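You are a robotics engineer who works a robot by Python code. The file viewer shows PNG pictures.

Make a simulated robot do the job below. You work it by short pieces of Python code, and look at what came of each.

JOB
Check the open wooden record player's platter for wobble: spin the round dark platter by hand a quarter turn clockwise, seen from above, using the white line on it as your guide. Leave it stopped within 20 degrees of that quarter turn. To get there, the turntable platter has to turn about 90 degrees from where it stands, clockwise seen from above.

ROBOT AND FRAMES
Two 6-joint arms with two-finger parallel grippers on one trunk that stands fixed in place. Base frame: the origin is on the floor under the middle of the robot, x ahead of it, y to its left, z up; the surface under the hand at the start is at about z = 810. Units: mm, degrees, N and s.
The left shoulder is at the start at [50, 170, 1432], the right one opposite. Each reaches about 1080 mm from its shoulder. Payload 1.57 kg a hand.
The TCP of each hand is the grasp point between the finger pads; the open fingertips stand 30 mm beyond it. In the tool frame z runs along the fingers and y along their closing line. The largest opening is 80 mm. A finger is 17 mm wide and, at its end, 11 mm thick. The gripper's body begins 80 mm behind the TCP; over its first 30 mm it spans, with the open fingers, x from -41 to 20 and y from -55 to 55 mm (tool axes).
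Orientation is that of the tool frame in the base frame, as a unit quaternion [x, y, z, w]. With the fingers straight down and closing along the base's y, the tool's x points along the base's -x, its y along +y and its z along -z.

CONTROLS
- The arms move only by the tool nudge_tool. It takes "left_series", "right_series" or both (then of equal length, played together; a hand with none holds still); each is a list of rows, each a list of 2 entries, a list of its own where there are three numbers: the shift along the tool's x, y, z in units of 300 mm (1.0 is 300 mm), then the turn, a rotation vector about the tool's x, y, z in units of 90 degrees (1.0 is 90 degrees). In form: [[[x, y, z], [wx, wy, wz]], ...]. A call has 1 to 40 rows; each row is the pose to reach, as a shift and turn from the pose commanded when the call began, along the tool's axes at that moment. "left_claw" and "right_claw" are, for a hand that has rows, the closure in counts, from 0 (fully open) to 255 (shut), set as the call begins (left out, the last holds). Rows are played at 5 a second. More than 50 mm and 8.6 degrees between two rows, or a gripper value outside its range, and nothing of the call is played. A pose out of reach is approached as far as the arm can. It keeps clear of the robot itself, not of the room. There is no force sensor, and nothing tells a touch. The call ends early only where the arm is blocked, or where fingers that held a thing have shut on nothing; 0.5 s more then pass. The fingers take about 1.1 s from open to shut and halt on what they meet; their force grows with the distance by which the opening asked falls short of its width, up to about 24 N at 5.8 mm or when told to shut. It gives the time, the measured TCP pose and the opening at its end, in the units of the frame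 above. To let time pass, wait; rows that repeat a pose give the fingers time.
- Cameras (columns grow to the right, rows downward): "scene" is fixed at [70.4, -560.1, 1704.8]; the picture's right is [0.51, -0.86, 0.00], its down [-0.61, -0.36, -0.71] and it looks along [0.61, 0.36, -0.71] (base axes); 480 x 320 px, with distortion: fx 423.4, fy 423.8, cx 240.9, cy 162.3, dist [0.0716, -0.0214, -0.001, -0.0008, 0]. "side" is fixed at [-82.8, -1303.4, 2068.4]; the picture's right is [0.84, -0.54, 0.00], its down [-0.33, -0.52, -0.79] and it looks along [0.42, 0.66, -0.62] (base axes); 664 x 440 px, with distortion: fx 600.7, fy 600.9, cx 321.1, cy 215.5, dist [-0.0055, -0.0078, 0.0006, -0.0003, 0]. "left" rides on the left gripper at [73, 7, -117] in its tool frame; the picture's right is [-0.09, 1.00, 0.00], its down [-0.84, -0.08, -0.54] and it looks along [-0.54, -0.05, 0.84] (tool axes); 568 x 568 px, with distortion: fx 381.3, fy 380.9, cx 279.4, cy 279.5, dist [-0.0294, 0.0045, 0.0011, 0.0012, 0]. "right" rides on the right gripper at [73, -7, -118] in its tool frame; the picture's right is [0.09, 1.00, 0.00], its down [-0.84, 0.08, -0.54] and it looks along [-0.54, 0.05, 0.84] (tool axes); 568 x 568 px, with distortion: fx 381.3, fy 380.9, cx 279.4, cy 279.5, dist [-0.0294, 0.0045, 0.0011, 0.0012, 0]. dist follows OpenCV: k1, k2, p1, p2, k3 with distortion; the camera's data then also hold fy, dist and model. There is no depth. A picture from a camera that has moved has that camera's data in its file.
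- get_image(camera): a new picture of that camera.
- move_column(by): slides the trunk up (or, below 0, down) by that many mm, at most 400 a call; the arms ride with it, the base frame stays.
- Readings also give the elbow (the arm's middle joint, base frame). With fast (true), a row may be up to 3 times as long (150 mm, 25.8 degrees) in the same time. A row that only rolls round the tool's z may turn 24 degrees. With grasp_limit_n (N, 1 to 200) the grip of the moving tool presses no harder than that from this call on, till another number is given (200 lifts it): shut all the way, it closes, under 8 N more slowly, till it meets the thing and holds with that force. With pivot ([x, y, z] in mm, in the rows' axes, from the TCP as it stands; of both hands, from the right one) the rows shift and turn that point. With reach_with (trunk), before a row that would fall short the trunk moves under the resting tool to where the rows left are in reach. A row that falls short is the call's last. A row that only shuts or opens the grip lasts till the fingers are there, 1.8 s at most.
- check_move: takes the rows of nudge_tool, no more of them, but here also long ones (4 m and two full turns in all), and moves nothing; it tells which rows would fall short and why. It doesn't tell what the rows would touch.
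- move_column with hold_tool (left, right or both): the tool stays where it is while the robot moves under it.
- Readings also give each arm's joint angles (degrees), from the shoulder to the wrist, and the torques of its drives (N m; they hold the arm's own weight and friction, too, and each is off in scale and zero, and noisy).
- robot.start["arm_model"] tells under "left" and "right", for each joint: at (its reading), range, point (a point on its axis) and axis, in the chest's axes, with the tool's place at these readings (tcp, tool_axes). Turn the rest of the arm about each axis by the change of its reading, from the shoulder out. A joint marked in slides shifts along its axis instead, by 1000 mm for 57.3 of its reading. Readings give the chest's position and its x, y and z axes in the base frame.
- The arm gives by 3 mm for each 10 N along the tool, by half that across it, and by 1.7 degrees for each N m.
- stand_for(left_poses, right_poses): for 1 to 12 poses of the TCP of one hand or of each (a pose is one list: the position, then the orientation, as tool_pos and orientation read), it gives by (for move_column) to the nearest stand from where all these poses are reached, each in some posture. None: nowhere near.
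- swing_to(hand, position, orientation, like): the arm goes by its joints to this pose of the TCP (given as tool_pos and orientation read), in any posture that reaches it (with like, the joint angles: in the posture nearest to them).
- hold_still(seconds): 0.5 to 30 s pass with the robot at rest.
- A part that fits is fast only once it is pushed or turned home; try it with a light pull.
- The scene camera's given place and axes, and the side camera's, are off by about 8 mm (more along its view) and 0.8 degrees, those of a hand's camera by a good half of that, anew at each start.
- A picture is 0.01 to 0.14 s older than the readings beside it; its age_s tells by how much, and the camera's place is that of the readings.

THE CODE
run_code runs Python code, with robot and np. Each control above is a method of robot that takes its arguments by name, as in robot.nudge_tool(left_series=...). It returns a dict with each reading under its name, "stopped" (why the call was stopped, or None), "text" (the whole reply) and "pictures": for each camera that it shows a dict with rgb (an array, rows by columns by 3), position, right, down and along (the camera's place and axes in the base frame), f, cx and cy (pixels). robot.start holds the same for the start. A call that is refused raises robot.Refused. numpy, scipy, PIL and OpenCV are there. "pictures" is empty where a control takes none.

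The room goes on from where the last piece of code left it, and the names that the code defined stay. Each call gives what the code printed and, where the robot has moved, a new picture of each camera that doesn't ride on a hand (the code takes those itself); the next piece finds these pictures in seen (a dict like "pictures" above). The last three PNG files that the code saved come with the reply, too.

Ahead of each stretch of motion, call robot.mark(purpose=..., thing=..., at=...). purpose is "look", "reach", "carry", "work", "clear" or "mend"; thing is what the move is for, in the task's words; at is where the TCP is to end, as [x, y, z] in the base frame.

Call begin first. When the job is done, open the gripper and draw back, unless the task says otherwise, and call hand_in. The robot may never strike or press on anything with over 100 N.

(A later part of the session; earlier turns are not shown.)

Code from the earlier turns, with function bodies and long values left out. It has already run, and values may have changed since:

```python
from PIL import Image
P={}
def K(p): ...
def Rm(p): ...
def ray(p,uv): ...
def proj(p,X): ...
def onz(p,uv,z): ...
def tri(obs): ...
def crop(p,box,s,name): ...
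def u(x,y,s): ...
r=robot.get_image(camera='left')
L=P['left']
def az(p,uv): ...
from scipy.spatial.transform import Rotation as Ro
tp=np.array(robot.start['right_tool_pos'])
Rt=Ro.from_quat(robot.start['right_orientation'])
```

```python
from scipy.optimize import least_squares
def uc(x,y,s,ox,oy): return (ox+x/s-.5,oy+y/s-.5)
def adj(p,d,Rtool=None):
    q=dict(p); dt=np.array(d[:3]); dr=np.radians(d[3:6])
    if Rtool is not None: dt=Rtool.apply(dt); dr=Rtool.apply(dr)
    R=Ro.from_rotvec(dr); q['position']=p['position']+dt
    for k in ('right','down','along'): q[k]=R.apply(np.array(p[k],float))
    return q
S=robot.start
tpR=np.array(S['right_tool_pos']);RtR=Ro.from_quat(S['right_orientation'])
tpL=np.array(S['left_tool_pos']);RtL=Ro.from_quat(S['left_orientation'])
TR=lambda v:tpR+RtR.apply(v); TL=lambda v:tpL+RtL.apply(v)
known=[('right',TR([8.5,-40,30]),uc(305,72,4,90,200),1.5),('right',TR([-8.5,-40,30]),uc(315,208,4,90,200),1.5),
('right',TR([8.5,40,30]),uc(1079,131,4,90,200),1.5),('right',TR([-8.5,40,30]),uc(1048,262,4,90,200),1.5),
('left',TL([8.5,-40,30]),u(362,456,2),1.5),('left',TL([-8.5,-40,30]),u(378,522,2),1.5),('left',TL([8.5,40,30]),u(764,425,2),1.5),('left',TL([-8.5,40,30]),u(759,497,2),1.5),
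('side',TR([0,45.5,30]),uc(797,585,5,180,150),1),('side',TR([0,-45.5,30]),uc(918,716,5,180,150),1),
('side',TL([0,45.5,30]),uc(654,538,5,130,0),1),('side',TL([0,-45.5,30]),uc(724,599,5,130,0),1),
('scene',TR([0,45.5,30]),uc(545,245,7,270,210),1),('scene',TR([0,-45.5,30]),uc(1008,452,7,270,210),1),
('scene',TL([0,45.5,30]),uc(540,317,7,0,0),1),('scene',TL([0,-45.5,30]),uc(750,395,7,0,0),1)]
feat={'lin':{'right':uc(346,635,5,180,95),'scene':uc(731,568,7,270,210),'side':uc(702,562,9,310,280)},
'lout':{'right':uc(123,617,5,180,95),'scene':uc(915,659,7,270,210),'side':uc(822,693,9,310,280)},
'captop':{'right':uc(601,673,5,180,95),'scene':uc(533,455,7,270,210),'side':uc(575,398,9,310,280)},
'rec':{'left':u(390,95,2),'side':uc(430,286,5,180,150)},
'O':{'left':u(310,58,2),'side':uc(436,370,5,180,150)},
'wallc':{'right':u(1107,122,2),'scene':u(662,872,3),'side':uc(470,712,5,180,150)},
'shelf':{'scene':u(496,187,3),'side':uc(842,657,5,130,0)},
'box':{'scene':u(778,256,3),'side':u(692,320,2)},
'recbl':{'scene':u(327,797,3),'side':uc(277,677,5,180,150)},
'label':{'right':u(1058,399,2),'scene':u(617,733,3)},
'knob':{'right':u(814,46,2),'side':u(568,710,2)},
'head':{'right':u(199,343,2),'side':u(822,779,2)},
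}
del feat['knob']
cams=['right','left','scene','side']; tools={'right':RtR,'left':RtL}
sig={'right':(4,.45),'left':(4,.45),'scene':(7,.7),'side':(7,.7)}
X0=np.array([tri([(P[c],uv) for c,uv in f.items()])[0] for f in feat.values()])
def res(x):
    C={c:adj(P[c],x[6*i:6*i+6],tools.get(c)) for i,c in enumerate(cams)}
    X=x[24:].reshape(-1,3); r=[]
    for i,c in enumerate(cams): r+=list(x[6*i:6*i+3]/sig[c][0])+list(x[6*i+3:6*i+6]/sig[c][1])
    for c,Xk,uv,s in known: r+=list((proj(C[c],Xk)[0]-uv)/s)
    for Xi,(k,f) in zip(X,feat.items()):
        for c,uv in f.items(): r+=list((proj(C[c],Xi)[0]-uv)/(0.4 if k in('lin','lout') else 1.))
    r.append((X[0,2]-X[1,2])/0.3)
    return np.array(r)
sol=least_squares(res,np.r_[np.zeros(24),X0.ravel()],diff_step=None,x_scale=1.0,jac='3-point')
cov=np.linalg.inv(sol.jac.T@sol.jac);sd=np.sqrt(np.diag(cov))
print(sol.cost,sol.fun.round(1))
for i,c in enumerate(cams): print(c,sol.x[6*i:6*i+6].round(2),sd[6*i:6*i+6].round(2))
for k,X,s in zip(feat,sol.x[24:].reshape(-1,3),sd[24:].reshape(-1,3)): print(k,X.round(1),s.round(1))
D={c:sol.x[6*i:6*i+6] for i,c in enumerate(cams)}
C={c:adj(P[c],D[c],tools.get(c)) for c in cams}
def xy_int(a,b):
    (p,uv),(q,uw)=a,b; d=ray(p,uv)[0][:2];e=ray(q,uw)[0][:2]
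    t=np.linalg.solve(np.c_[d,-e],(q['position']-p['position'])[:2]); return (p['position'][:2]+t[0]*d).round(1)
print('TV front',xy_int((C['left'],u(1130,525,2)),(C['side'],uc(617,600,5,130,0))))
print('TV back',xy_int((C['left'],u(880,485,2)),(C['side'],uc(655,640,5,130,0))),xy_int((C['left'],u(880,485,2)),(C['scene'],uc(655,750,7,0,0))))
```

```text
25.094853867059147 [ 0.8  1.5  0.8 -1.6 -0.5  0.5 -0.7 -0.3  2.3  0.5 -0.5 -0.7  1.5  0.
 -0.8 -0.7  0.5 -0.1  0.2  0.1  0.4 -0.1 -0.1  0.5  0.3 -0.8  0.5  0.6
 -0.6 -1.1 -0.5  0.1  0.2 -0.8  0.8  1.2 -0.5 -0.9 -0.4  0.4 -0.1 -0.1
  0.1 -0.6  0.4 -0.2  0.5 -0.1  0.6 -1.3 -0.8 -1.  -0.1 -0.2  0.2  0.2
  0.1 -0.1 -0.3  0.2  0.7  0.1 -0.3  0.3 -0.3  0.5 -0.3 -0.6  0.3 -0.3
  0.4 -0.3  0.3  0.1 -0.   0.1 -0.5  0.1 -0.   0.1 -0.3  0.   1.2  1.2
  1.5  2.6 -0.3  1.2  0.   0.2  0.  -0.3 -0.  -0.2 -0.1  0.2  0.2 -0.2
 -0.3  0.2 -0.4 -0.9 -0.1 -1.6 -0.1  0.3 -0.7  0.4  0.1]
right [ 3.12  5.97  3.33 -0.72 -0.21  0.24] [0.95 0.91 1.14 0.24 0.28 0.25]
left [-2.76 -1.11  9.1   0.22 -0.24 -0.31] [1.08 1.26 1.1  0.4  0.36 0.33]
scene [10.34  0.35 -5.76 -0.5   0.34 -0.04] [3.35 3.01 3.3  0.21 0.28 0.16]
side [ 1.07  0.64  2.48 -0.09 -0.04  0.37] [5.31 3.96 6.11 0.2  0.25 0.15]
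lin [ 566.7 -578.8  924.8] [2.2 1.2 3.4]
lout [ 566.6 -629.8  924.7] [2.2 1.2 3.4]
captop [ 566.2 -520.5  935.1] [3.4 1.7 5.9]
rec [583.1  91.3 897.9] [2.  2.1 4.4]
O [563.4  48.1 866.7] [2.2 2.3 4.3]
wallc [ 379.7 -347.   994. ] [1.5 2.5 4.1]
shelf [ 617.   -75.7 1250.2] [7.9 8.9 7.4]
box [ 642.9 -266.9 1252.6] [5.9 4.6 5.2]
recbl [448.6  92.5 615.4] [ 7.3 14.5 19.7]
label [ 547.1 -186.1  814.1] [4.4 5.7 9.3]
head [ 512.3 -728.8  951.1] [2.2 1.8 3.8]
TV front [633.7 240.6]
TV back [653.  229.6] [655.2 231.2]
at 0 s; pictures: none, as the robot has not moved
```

```python
cen=np.array([566.,-520.]); rad=85.
st=cen+rad*np.array([np.cos(np.radians(225)),np.sin(np.radians(225))])
n=9; s=np.arange(1,n+1)/n; s=3*s**2-2*s**3
d=st-tpR[:2]
rr=[[[-d[0]*k/300,d[1]*k/300,0],[0,0,-0.5*k]] for k in s]
lr=[[[130*k/300,0,0],[0,0,0]] for k in s]
ck=robot.check_move(right_series=rr,left_series=lr)['text'];print(ck)
H=[(P['right'],robot.start)]
def snap():
    r=robot.get_image(camera='right'); H.append((r['pictures']['right'],r)); return r
if 'every row' in ck:
    robot.mark(purpose='reach',thing='turntable platter',at=[float(st[0]),float(st[1]),955.])
    r=robot.nudge_tool(right_series=rr,left_series=lr,right_claw=255);print(r['text'])
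    if r['stopped'] is None:
        snap()
        r=robot.move_column(by=-225);print(r['text'])
        q=snap();print(q['text'])
        Image.fromarray(H[1][0]['rgb']).resize((1136,1136),Image.LANCZOS).save('r1.png')
        Image.fromarray(H[2][0]['rgb']).resize((1136,1136),Image.LANCZOS).save('r2.png')
```

```text
every row is in reach
clock: 2.5
left_tool_pos: [519.6, 169.6, 1213.0]
left_orientation: [0.0, 1.0, 0.001, 0.0]
left_opening: 80.0
left_joint angles: [0.0, 0.0, 1.9, 2.3, 0.0, -90.0, 0.0]
left_joint torques: [-0.09, 0.04, -0.06, -0.02, 0.02, -0.02, -0.02]
left_elbow: [420.1, 168.1, 1431.9]
right_tool_pos: [490.8, -583.1, 1214.9]
right_orientation: [-0.355, 0.931, -0.007, 0.08]
right_opening: 5.5
right_joint angles: [46.0, 0.0, 5.4, 5.4, 7.9, -85.6, -88.0]
right_joint torques: [-8.92, -0.12, 7.23, 6.71, 1.21, 0.62, -0.33]
right_elbow: [387.3, -519.8, 1432.3]
left joints allow a turn about the tool's z of: [170.0, -170.0]
right joints allow a turn about the tool's z of: [260.0, -80.0]
trunk travel left (down, up): [-938.0, 32.0]
chest position: [-1.9, -0.7, 1431.7]
chest axes: [[1.0, 0.0008, 0.0019], [-0.0008, 1.0, 0.0009], [-0.0019, -0.0009, 1.0]]
stopped in row 9 (right hand): the arm was blocked; the commanded pose is now the measured one
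at 3 s; pictures: scene, side
```

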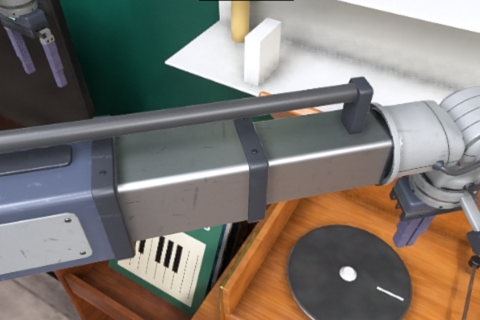

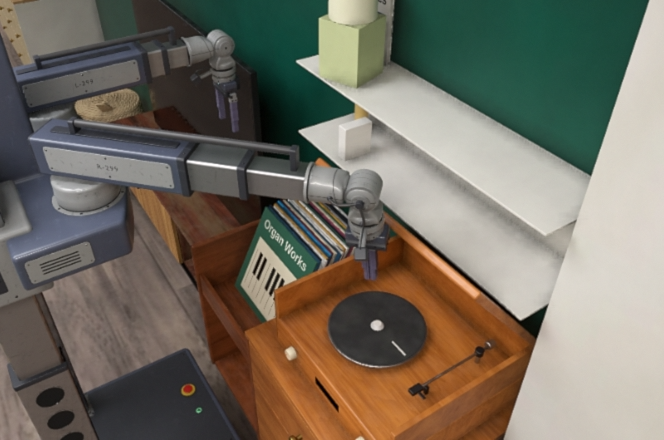

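```python
Q={}
for c in ['scene','side','right']:
    r=robot.get_image(camera=c); Q[c]=r['pictures'][c]
print(r['text'])
Image.fromarray(Q['right']['rgb']).resize((1136,1136),Image.LANCZOS).save('r.png')
def two(a,b,box,s,name):
    ims=[Image.fromarray(p['rgb']).crop(box) for p in (a,b)]
    w,h=ims[0].size; o=Image.new('RGB',(2*w*s,h*s))
    for i,im in enumerate(ims): o.paste(im.resize((w*s,h*s),Image.BICUBIC),(i*w*s,0))
    o.save(name)
two(P['scene'],Q['scene'],(200,60,480,320),3,'sc.png')
two(P['side'],Q['side'],(240,130,560,440),3,'sd.png')
```

```text
taken
at 3 s; pictures: r.png, sc.png, sd.png
```

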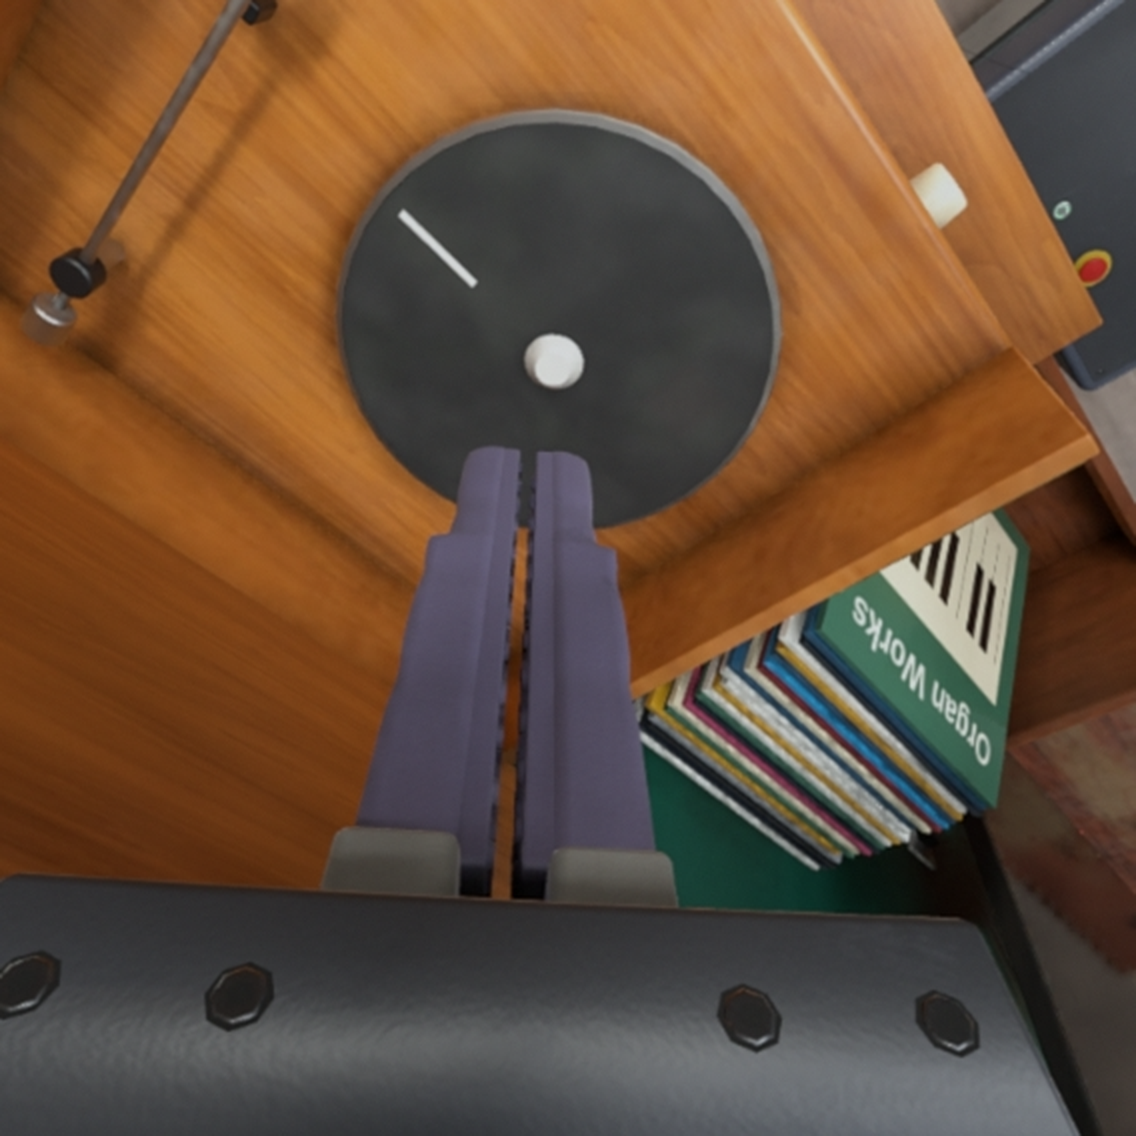

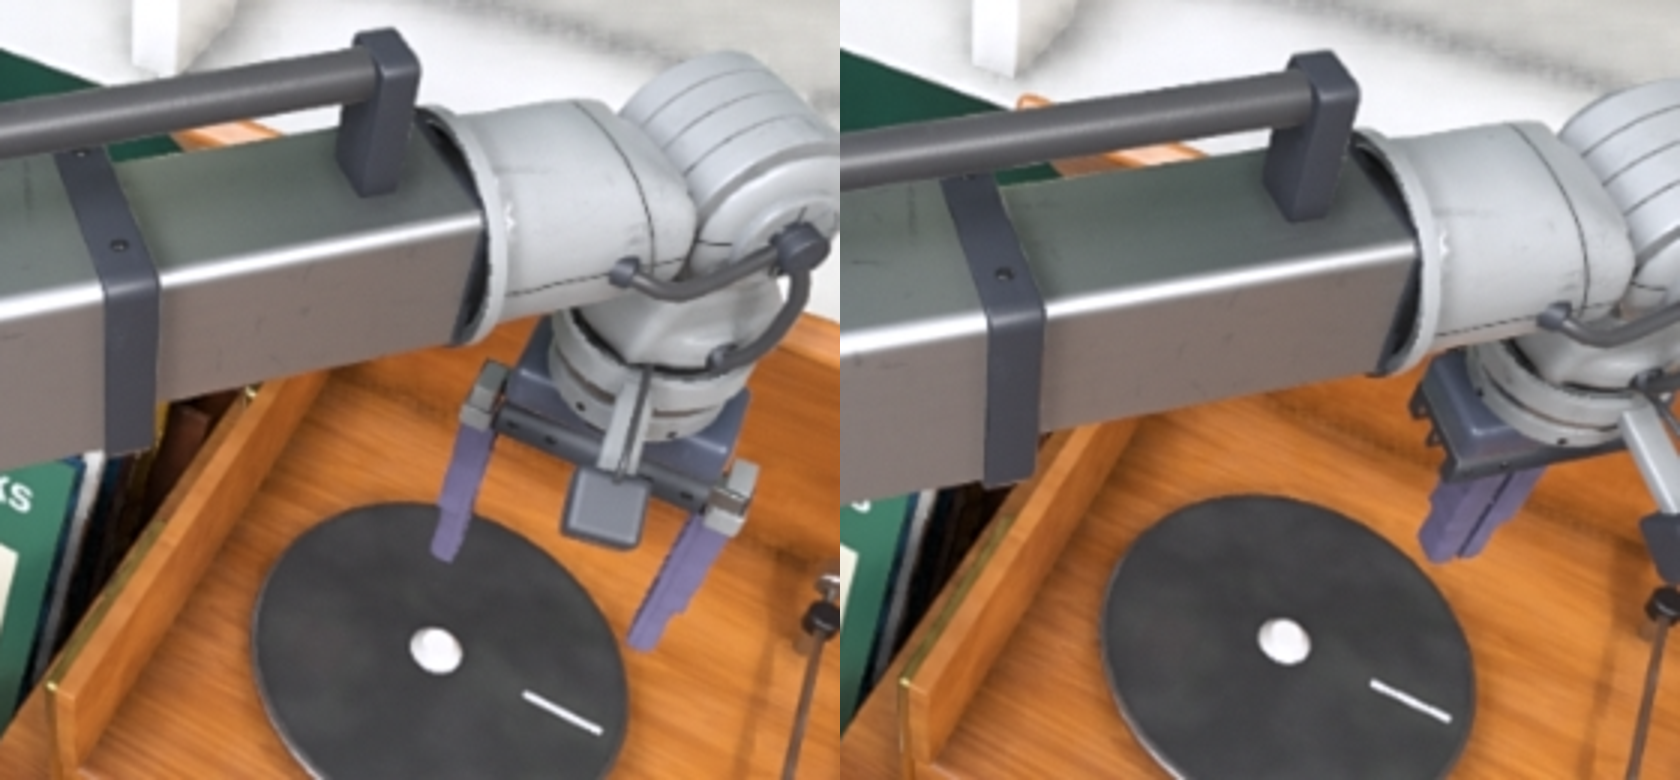

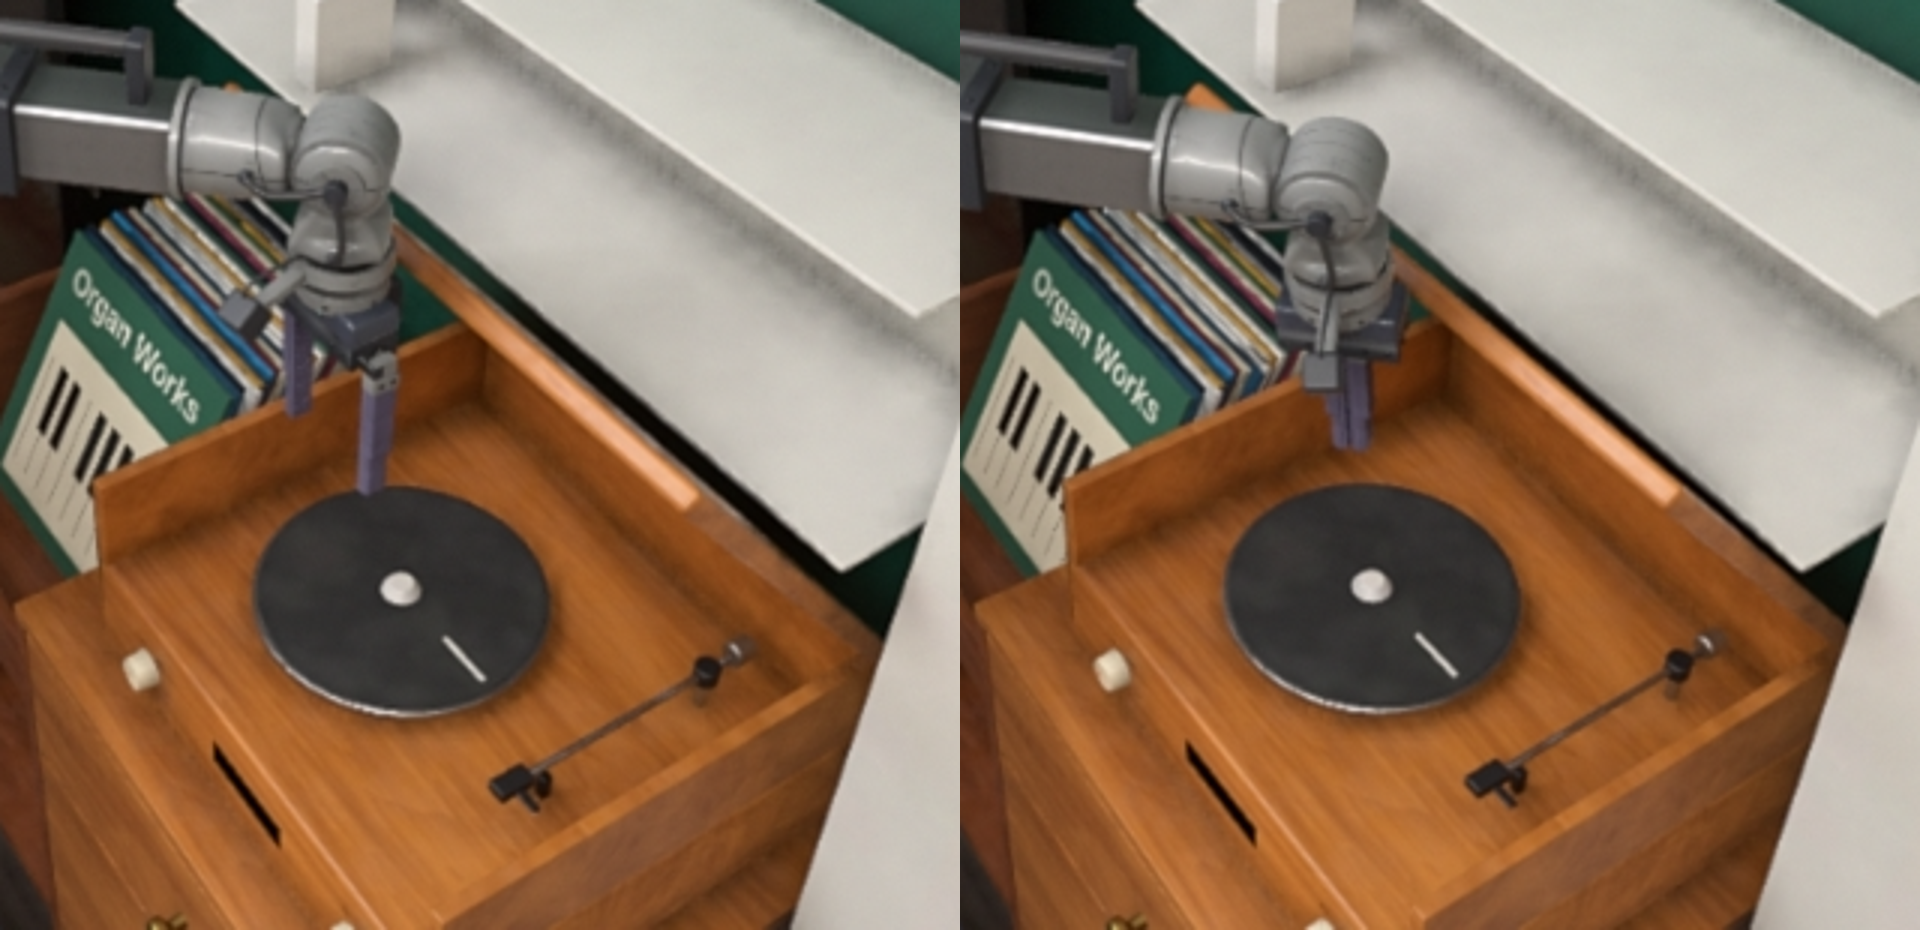

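```python
print({k:v for k,v in r.items() if k!='pictures'})
print('lid corner now',tri([(C['scene'],uc(1022-840,100,3,200,60)),(C['side'],uc(1192-960,92,3,240,130))]))
print('lin now',tri([(C['scene'],uc(1371-840,683,3,200,60)),(C['side'],uc(1418-960,635,3,240,130))]))
print('lout now',tri([(C['scene'],uc(1451-840,720,3,200,60)),(C['side'],uc(1457-960,675,3,240,130))]))
print('on z', onz(C['side'],[uc(1418-960,635,3,240,130),uc(1457-960,675,3,240,130)],924.8))
print('back wall top', onz(C['side'],[uc(1450-960,320,3,240,130),uc(1828-960,650,3,240,130),uc(1424-960,915,3,240,130),uc(1070-960,487,3,240,130)],994))
crop(Q['side'],(280,130,420,290),7,'sd.png')
crop(Q['scene'],(240,60,480,280),5,'sc.png')
crop(Q['side'],(420,240,560,400),7,'sd2.png')
```

```text
{'stopped': None, 'text': 'taken', 'taken': ''}
lid corner now (array([ 517.3, -334.8, 1336. ]), array([3., 3.]))
lin now (array([ 578.5, -581. ,  922.5]), array([0.2, 0.2]))
lout now (array([ 577.7, -632.2,  926.2]), array([0.2, 0.2]))
on z [[ 577.33766716 -582.44117637  924.8       ]
 [ 578.82893194 -631.29115912  924.8       ]]
back wall top [[ 789.98234863 -344.86665738  994.        ]
 [ 792.11221726 -802.83066254  994.        ]
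 [ 396.6991131  -816.4442934   994.        ]
 [ 388.23833908 -346.9455741   994.        ]]
at 3 s; pictures: sd.png, sc.png, sd2.png
```

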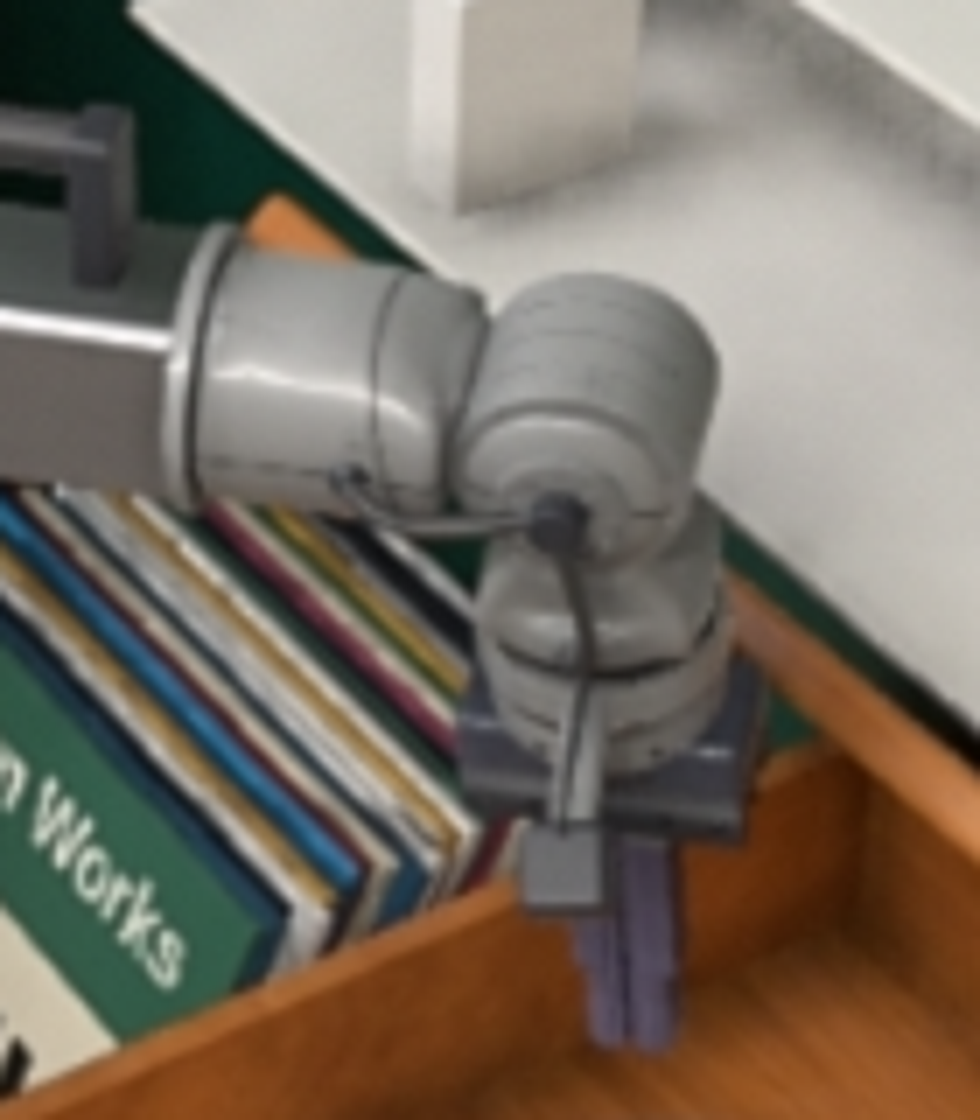

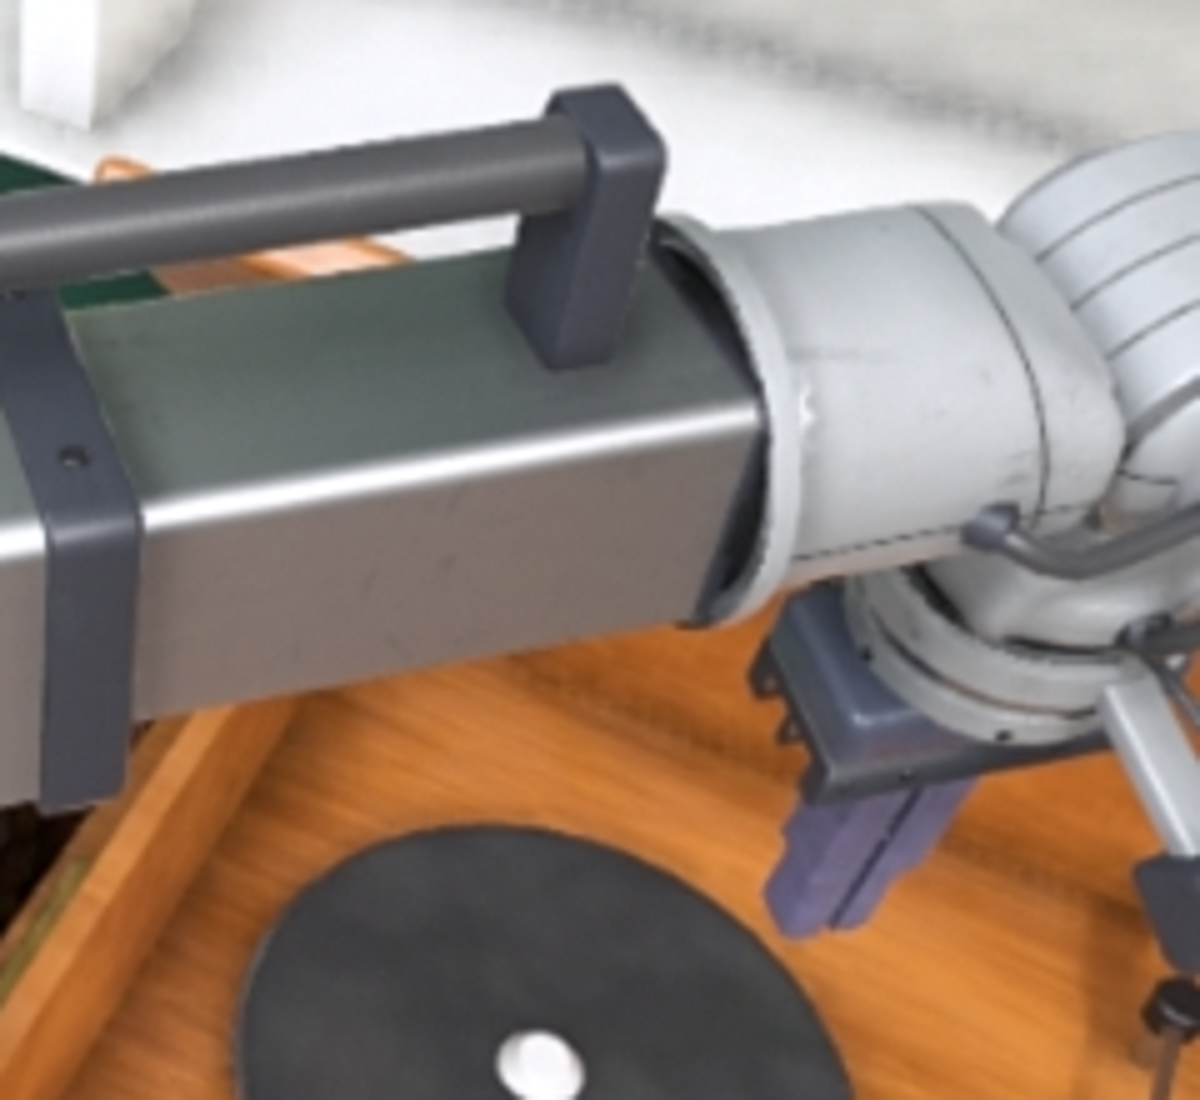

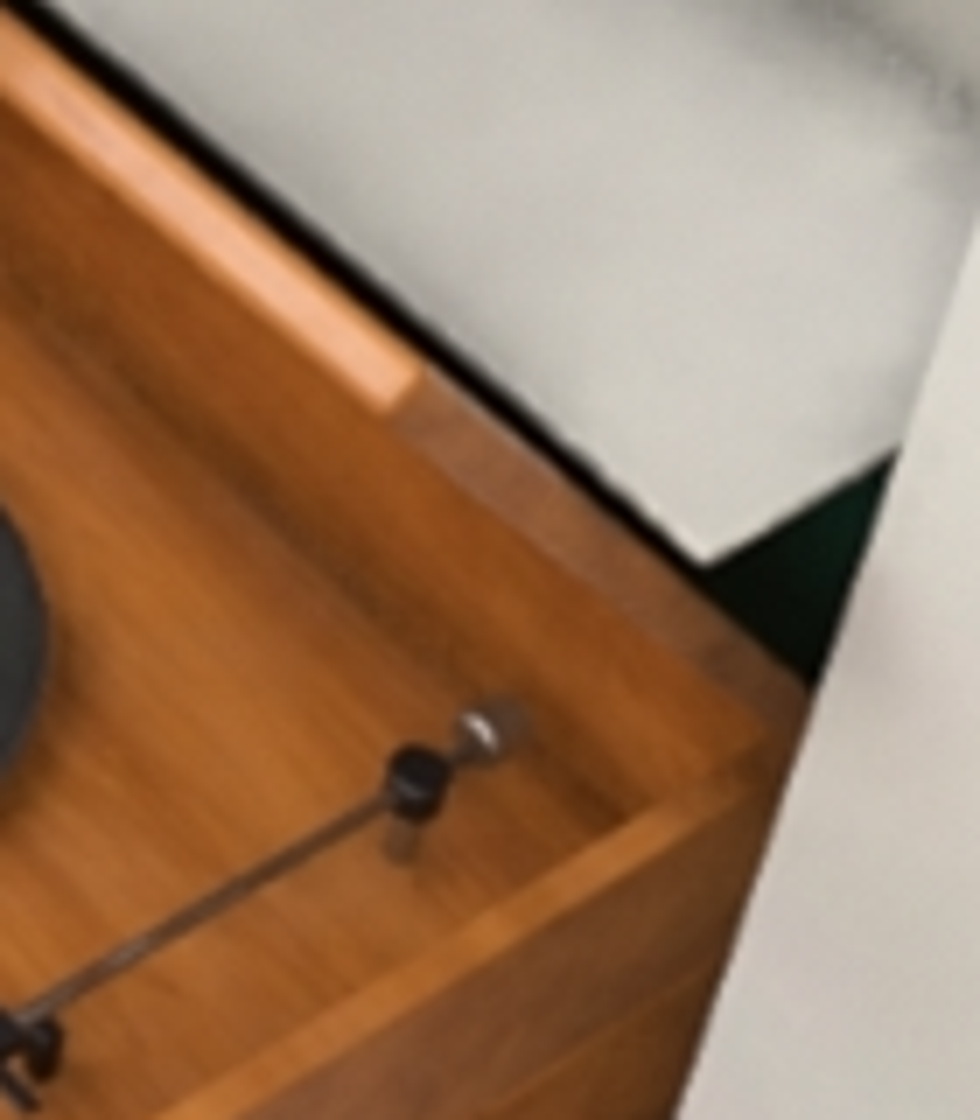

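```python
from scipy.spatial.transform import Slerp
p0=np.array([490.8,-583.1,1214.9]);R0=Ro.from_quat([-0.355,0.931,-0.007,0.08])
def Rdown(yaw): return Ro.from_euler('z',yaw,degrees=True)*Ro.from_quat([0,1,0,0])
def rows_to(p0,R0,xy,R1,n):
    w0=p0-R0.apply([0,0,220]); w1=np.array([xy[0],xy[1],w0[2]])
    s=np.arange(1,n+1)/n; s=3*s**2-2*s**3
    sl=Slerp([0,1],Ro.concatenate([R0,R1])); out=[]
    for k in s:
        R=sl(min(k,1)); p=w0+(w1-w0)*k+R.apply([0,0,220])
        out.append([(R0.inv().apply(p-p0)/300).tolist(),(np.degrees((R0.inv()*R).as_rotvec())/90).tolist()])
    return out
rr=rows_to(p0,R0,(420,-590),Rdown(45),6)
ck=robot.check_move(right_series=rr)['text'];print(ck)
if 'every row' in ck:
    robot.mark(purpose='mend',thing='record player lid',at=[420.,-590.,1211.])
    r=robot.nudge_tool(right_series=rr,right_claw=255);print(r['text'])
    H=[(P['right'],robot.start)]
    def snap(r):
        p=robot.get_image(camera='right')['pictures']['right']; H.append((p,r)); return p
    Image.fromarray(snap(r)['rgb']).resize((1136,1136),Image.LANCZOS).save('r.png')
```

```text
every row is in reach
clock: 4.5
left_tool_pos: [521.4, 170.5, 1211.9]
left_orientation: [0.0, 1.0, 0.001, -0.001]
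left_opening: 80.0
left_joint angles: [0.1, 0.0, 1.9, 2.2, 0.0, -90.0, -0.1]
left_joint torques: [0.16, 0.04, 0.13, 0.04, -0.01, -0.03, -0.01]
left_elbow: [420.1, 168.1, 1431.9]
right_tool_pos: [424.8, -591.3, 1211.8]
right_orientation: [-0.387, 0.921, 0.004, -0.033]
right_opening: 0.2
right_joint angles: [47.0, 0.0, 4.8, 4.8, -3.4, -91.6, -92.7]
right_joint torques: [-0.46, -0.1, 0.31, 0.15, -0.07, -0.07, 0.05]
right_elbow: [370.5, -511.2, 1435.1]
right joints allow a turn about the tool's z of: [0.0, 0.0]
trunk travel left (down, up): [-938.0, 32.0]
chest position: [0.2, -0.7, 1431.7]
chest axes: [[1.0, 0.0, -0.0002], [0.0, 1.0, 0.0006], [0.0002, -0.0006, 1.0]]
at 4 s; pictures: scene, side, r.png
```

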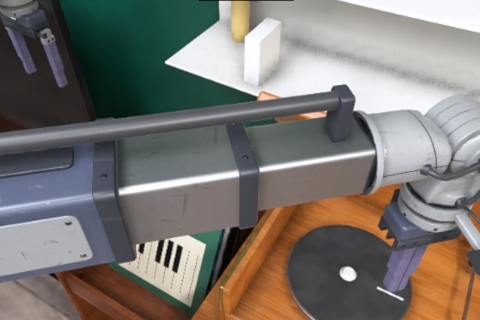

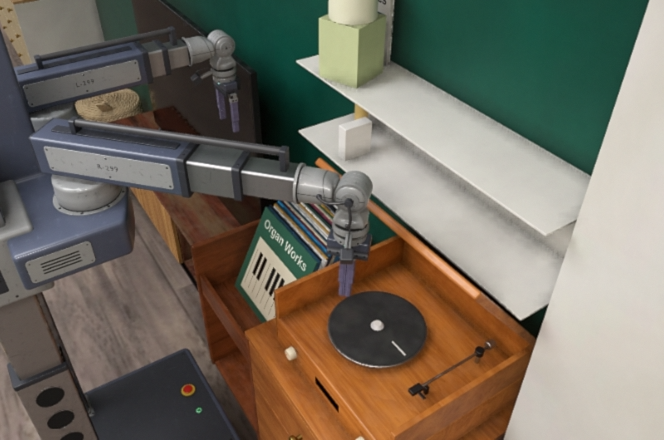

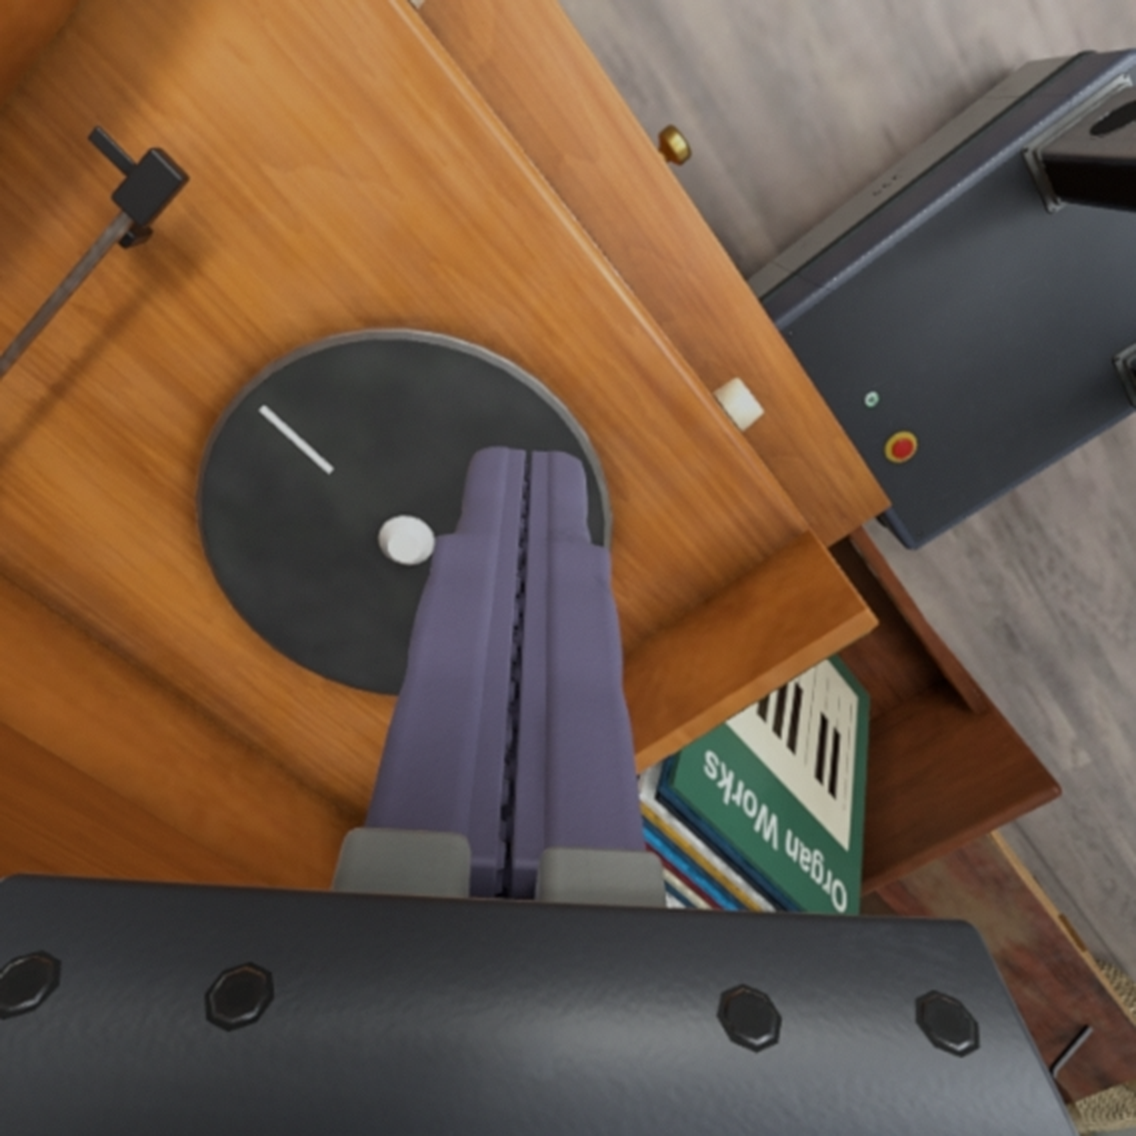

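```python
p0=np.array(r['right_tool_pos']);R0=Ro.from_quat(r['right_orientation'])
print(p0-R0.apply([0,0,220]))
for dz in np.arange(-6,6.1,0.5):
    t=robot.check_move(right_series=[[[0,0,dz/300],[0,0,0]]])['text'];print(dz,t[:120])
print('lid corner',tri([(C['scene'],(258.5,96)),(C['side'],(316,163))]))
crop(seen['side'],(280,130,420,310),6,'sd.png')
crop(seen['scene'],(240,60,480,300),5,'sc.png')
```

```text
[ 438.86648884 -587.29817839 1431.31336933]
-6.0 right hand would fall short: row 1 (row 1: the arm can't take that pose from this posture; short by 8.0 mm and 0.0 degre
-5.5 right hand would fall short: row 1 (row 1: the arm can't take that pose from this posture; short by 8.0 mm and 0.0 degre
-5.0 right hand would fall short: row 1 (row 1: the arm can't take that pose from this posture; short by 7.0 mm and 0.0 degre
-4.5 right hand would fall short: row 1 (row 1: the arm can't take that pose from this posture; short by 7.0 mm and 0.0 degre
-4.0 right hand would fall short: row 1 (row 1: the arm can't take that pose from this posture; short by 6.0 mm and 0.0 degre
-3.5 right hand would fall short: row 1 (row 1: the arm can't take that pose from this posture; short by 6.0 mm and 0.0 degre
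-3.0 right hand would fall short: row 1 (row 1: the arm can't take that pose from this posture; short by 5.0 mm and 0.0 degre
-2.5 right hand would fall short: row 1 (row 1: the arm can't take that pose from this posture; short by 5.0 mm and 0.0 degre
-2.0 right hand would fall short: row 1 (row 1: the arm can't take that pose from this posture; short by 4.0 mm and 0.0 degre
-1.5 right hand would fall short: row 1 (row 1: the arm can't take that pose from this posture; short by 4.0 mm and 0.0 degre
-1.0 right hand would fall short: row 1 (row 1: the arm can't take that pose from this posture; short by 3.0 mm and 0.0 degre
-0.5 every row is in reach
0.0 every row is in reach
0.5 every row is in reach
1.0 every row is in reach
1.5 every row is in reach
2.0 every row is in reach
2.5 every row is in reach
3.0 every row is in reach
3.5 every row is in reach
4.0 every row is in reach
4.5 every row is in reach
5.0 every row is in reach
5.5 right hand would fall short: row 1 (row 1: the arm can't take that pose from this posture; short by 3.0 mm and 0.0 degre
6.0 right hand would fall short: row 1 (row 1: the arm can't take that pose from this posture; short by 4.0 mm and 0.0 degre
lid corner (array([ 516.8, -332.7, 1328.7]), array([4., 4.]))
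at 4 s; pictures: scene, side, sd.png, sc.png
```

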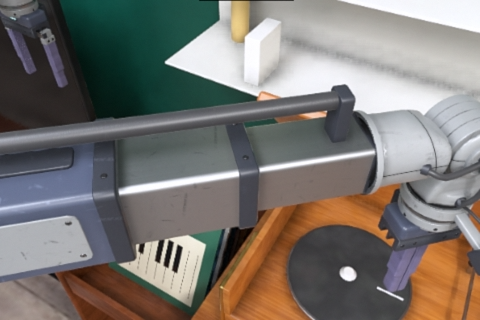

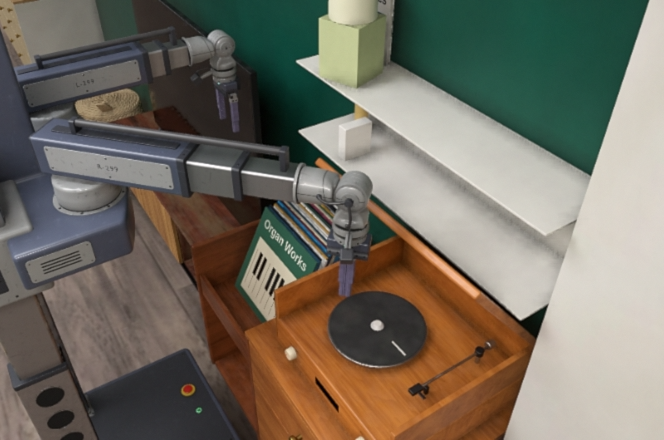

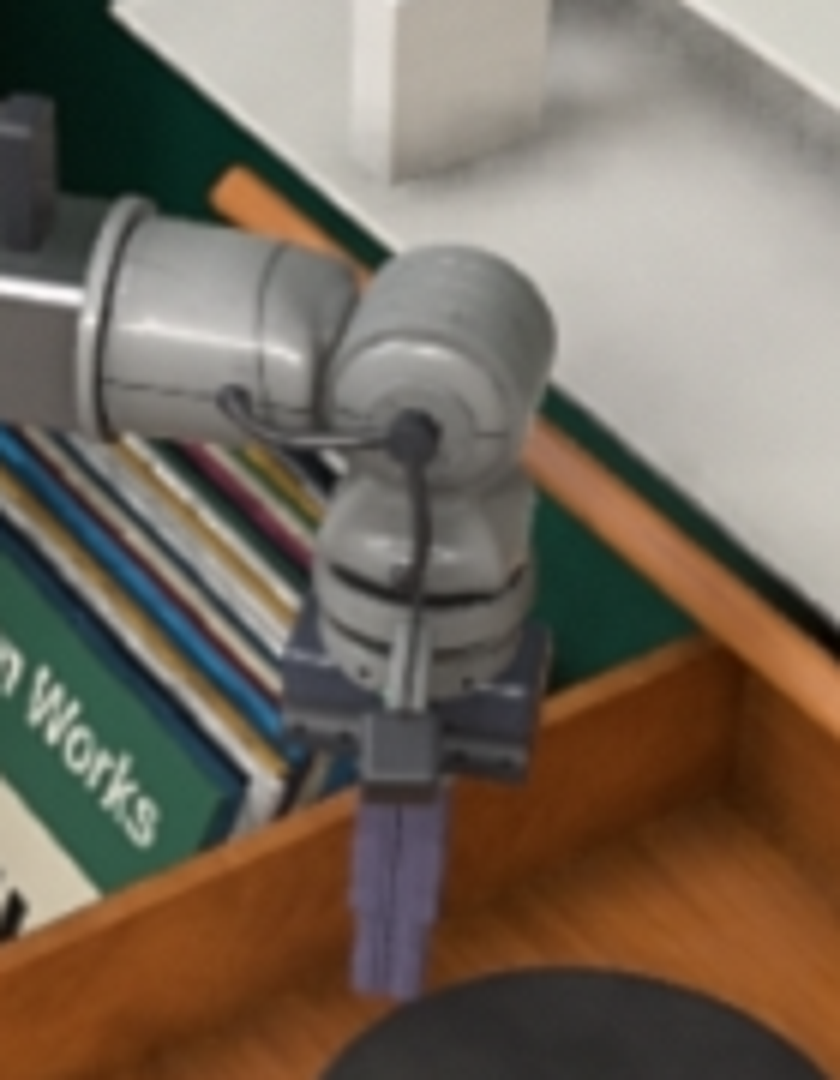

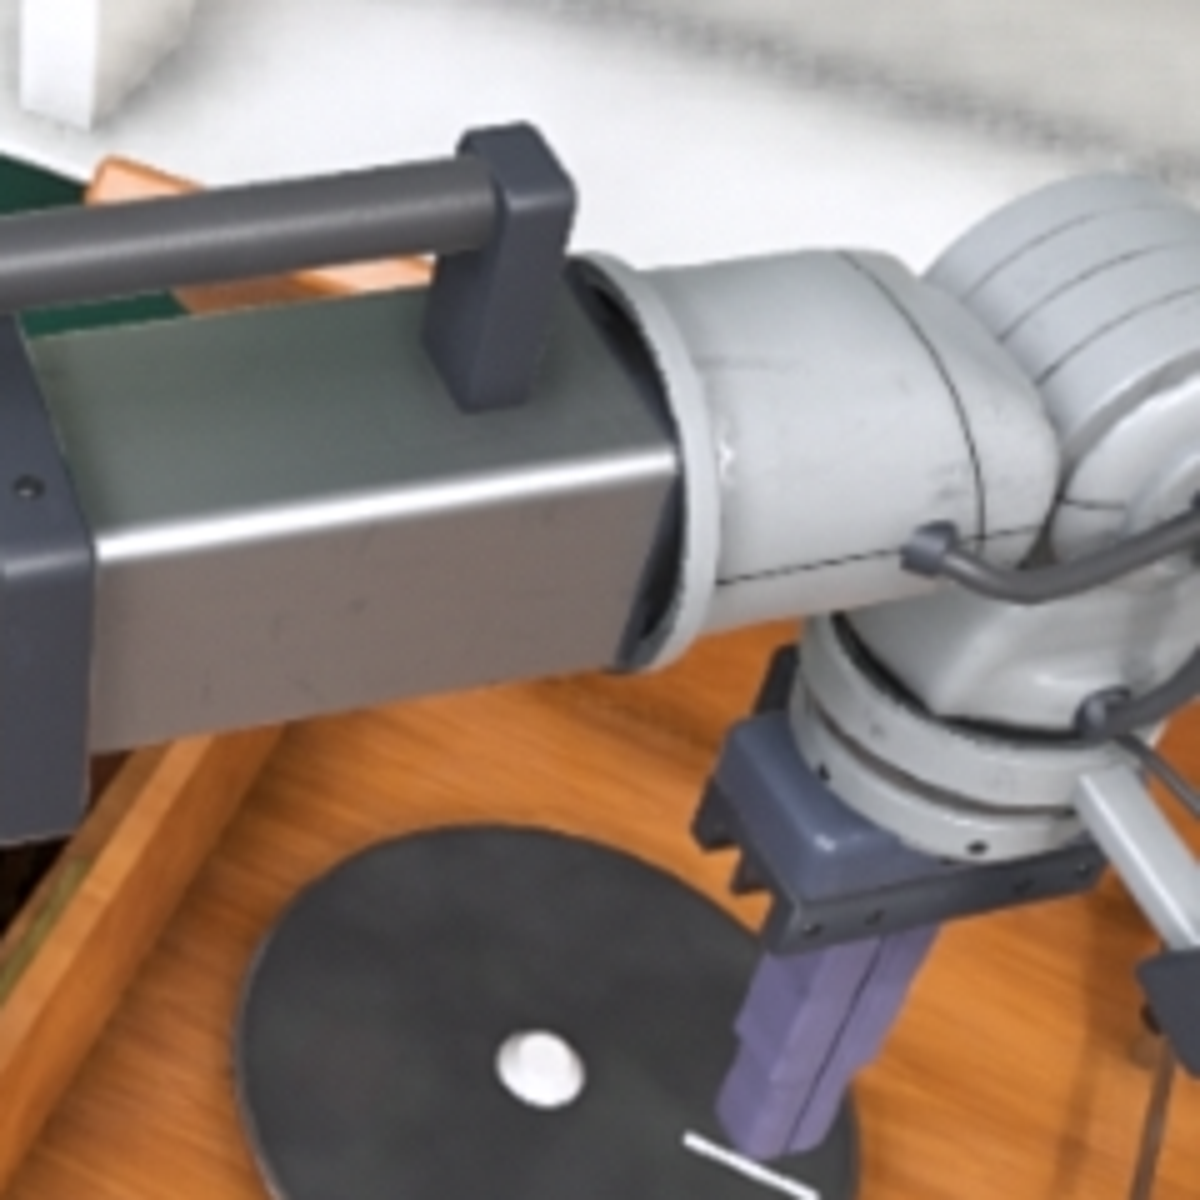

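```python
rr=rows_to(p0,R0,(420,-590),Rdown(45),3)
for row in rr: row[0][2]+=2.25/300
ck=robot.check_move(right_series=rr)['text'];print(ck)
if 'every row' in ck:
    robot.mark(purpose='mend',thing='record player lid',at=[420.,-590.,1211.])
    r=robot.nudge_tool(right_series=rr);print(r['text'])
    w=np.array(r['right_tool_pos'])-Ro.from_quat(r['right_orientation']).apply([0,0,220]);print('wrist',w)
    if r['stopped'] is None and w[0]<428:
        snap(r)
        robot.mark(purpose='reach',thing='turntable platter',at=[420.,-590.,981.])
        r=robot.move_column(by=-230);print(r['text'])
        Image.fromarray(snap(r)['rgb']).resize((1136,1136),Image.LANCZOS).save('r.png')
```

```text
every row is in reach
clock: 6.1
left_tool_pos: [521.3, 170.5, 1211.9]
left_orientation: [0.0, 1.0, 0.001, -0.001]
left_opening: 80.0
left_joint angles: [0.1, 0.0, 1.9, 2.2, 0.0, -90.0, -0.1]
left_joint torques: [0.06, 0.03, -0.14, 0.28, -0.01, -0.03, -0.01]
left_elbow: [420.1, 168.1, 1431.9]
right_tool_pos: [420.6, -589.4, 1211.7]
right_orientation: [-0.383, 0.924, 0.0, 0.0]
right_opening: 0.2
right_joint angles: [48.5, 0.0, 4.6, 4.6, 0.0, -90.1, -93.5]
right_joint torques: [-0.18, -0.1, -0.09, -0.2, -0.03, 0.01, 0.02]
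right_elbow: [353.4, -515.5, 1431.5]
right joints allow a turn about the tool's z of: [260.0, -70.0]
trunk travel left (down, up): [-938.0, 32.0]
chest position: [0.2, -0.6, 1431.7]
chest axes: [[1.0, 0.0, -0.0001], [0.0, 1.0, 0.0006], [0.0001, -0.0006, 1.0]]
wrist [ 420.6 -589.4 1431.7]
clock: 9.2
left_tool_pos: [523.3, 169.5, 983.0]
left_orientation: [0.0, 1.0, 0.001, -0.001]
left_opening: 80.0
left_joint angles: [0.0, 0.0, 1.9, 2.2, 0.0, -90.0, 0.0]
left_joint torques: [-0.28, 0.04, -0.32, -0.15, -0.05, -0.02, 0.0]
left_elbow: [423.2, 172.8, 1204.5]
right_tool_pos: [421.9, -589.4, 980.5]
right_orientation: [-0.383, 0.924, 0.0, 0.0]
right_opening: 0.2
right_joint angles: [48.5, 0.0, 4.6, 4.6, 0.0, -90.1, -93.5]
right_joint torques: [-0.32, -0.1, 0.32, -0.17, -0.05, -0.01, 0.02]
right_elbow: [355.4, -516.0, 1199.4]
trunk travel left (down, up): [-708.0, 262.0]
chest position: [0.5, -0.8, 1203.3]
chest axes: [[1.0, 0.0, -0.0001], [0.0, 1.0, 0.0006], [0.0001, -0.0006, 1.0]]
at 9 s; pictures: scene, side, r.png
```

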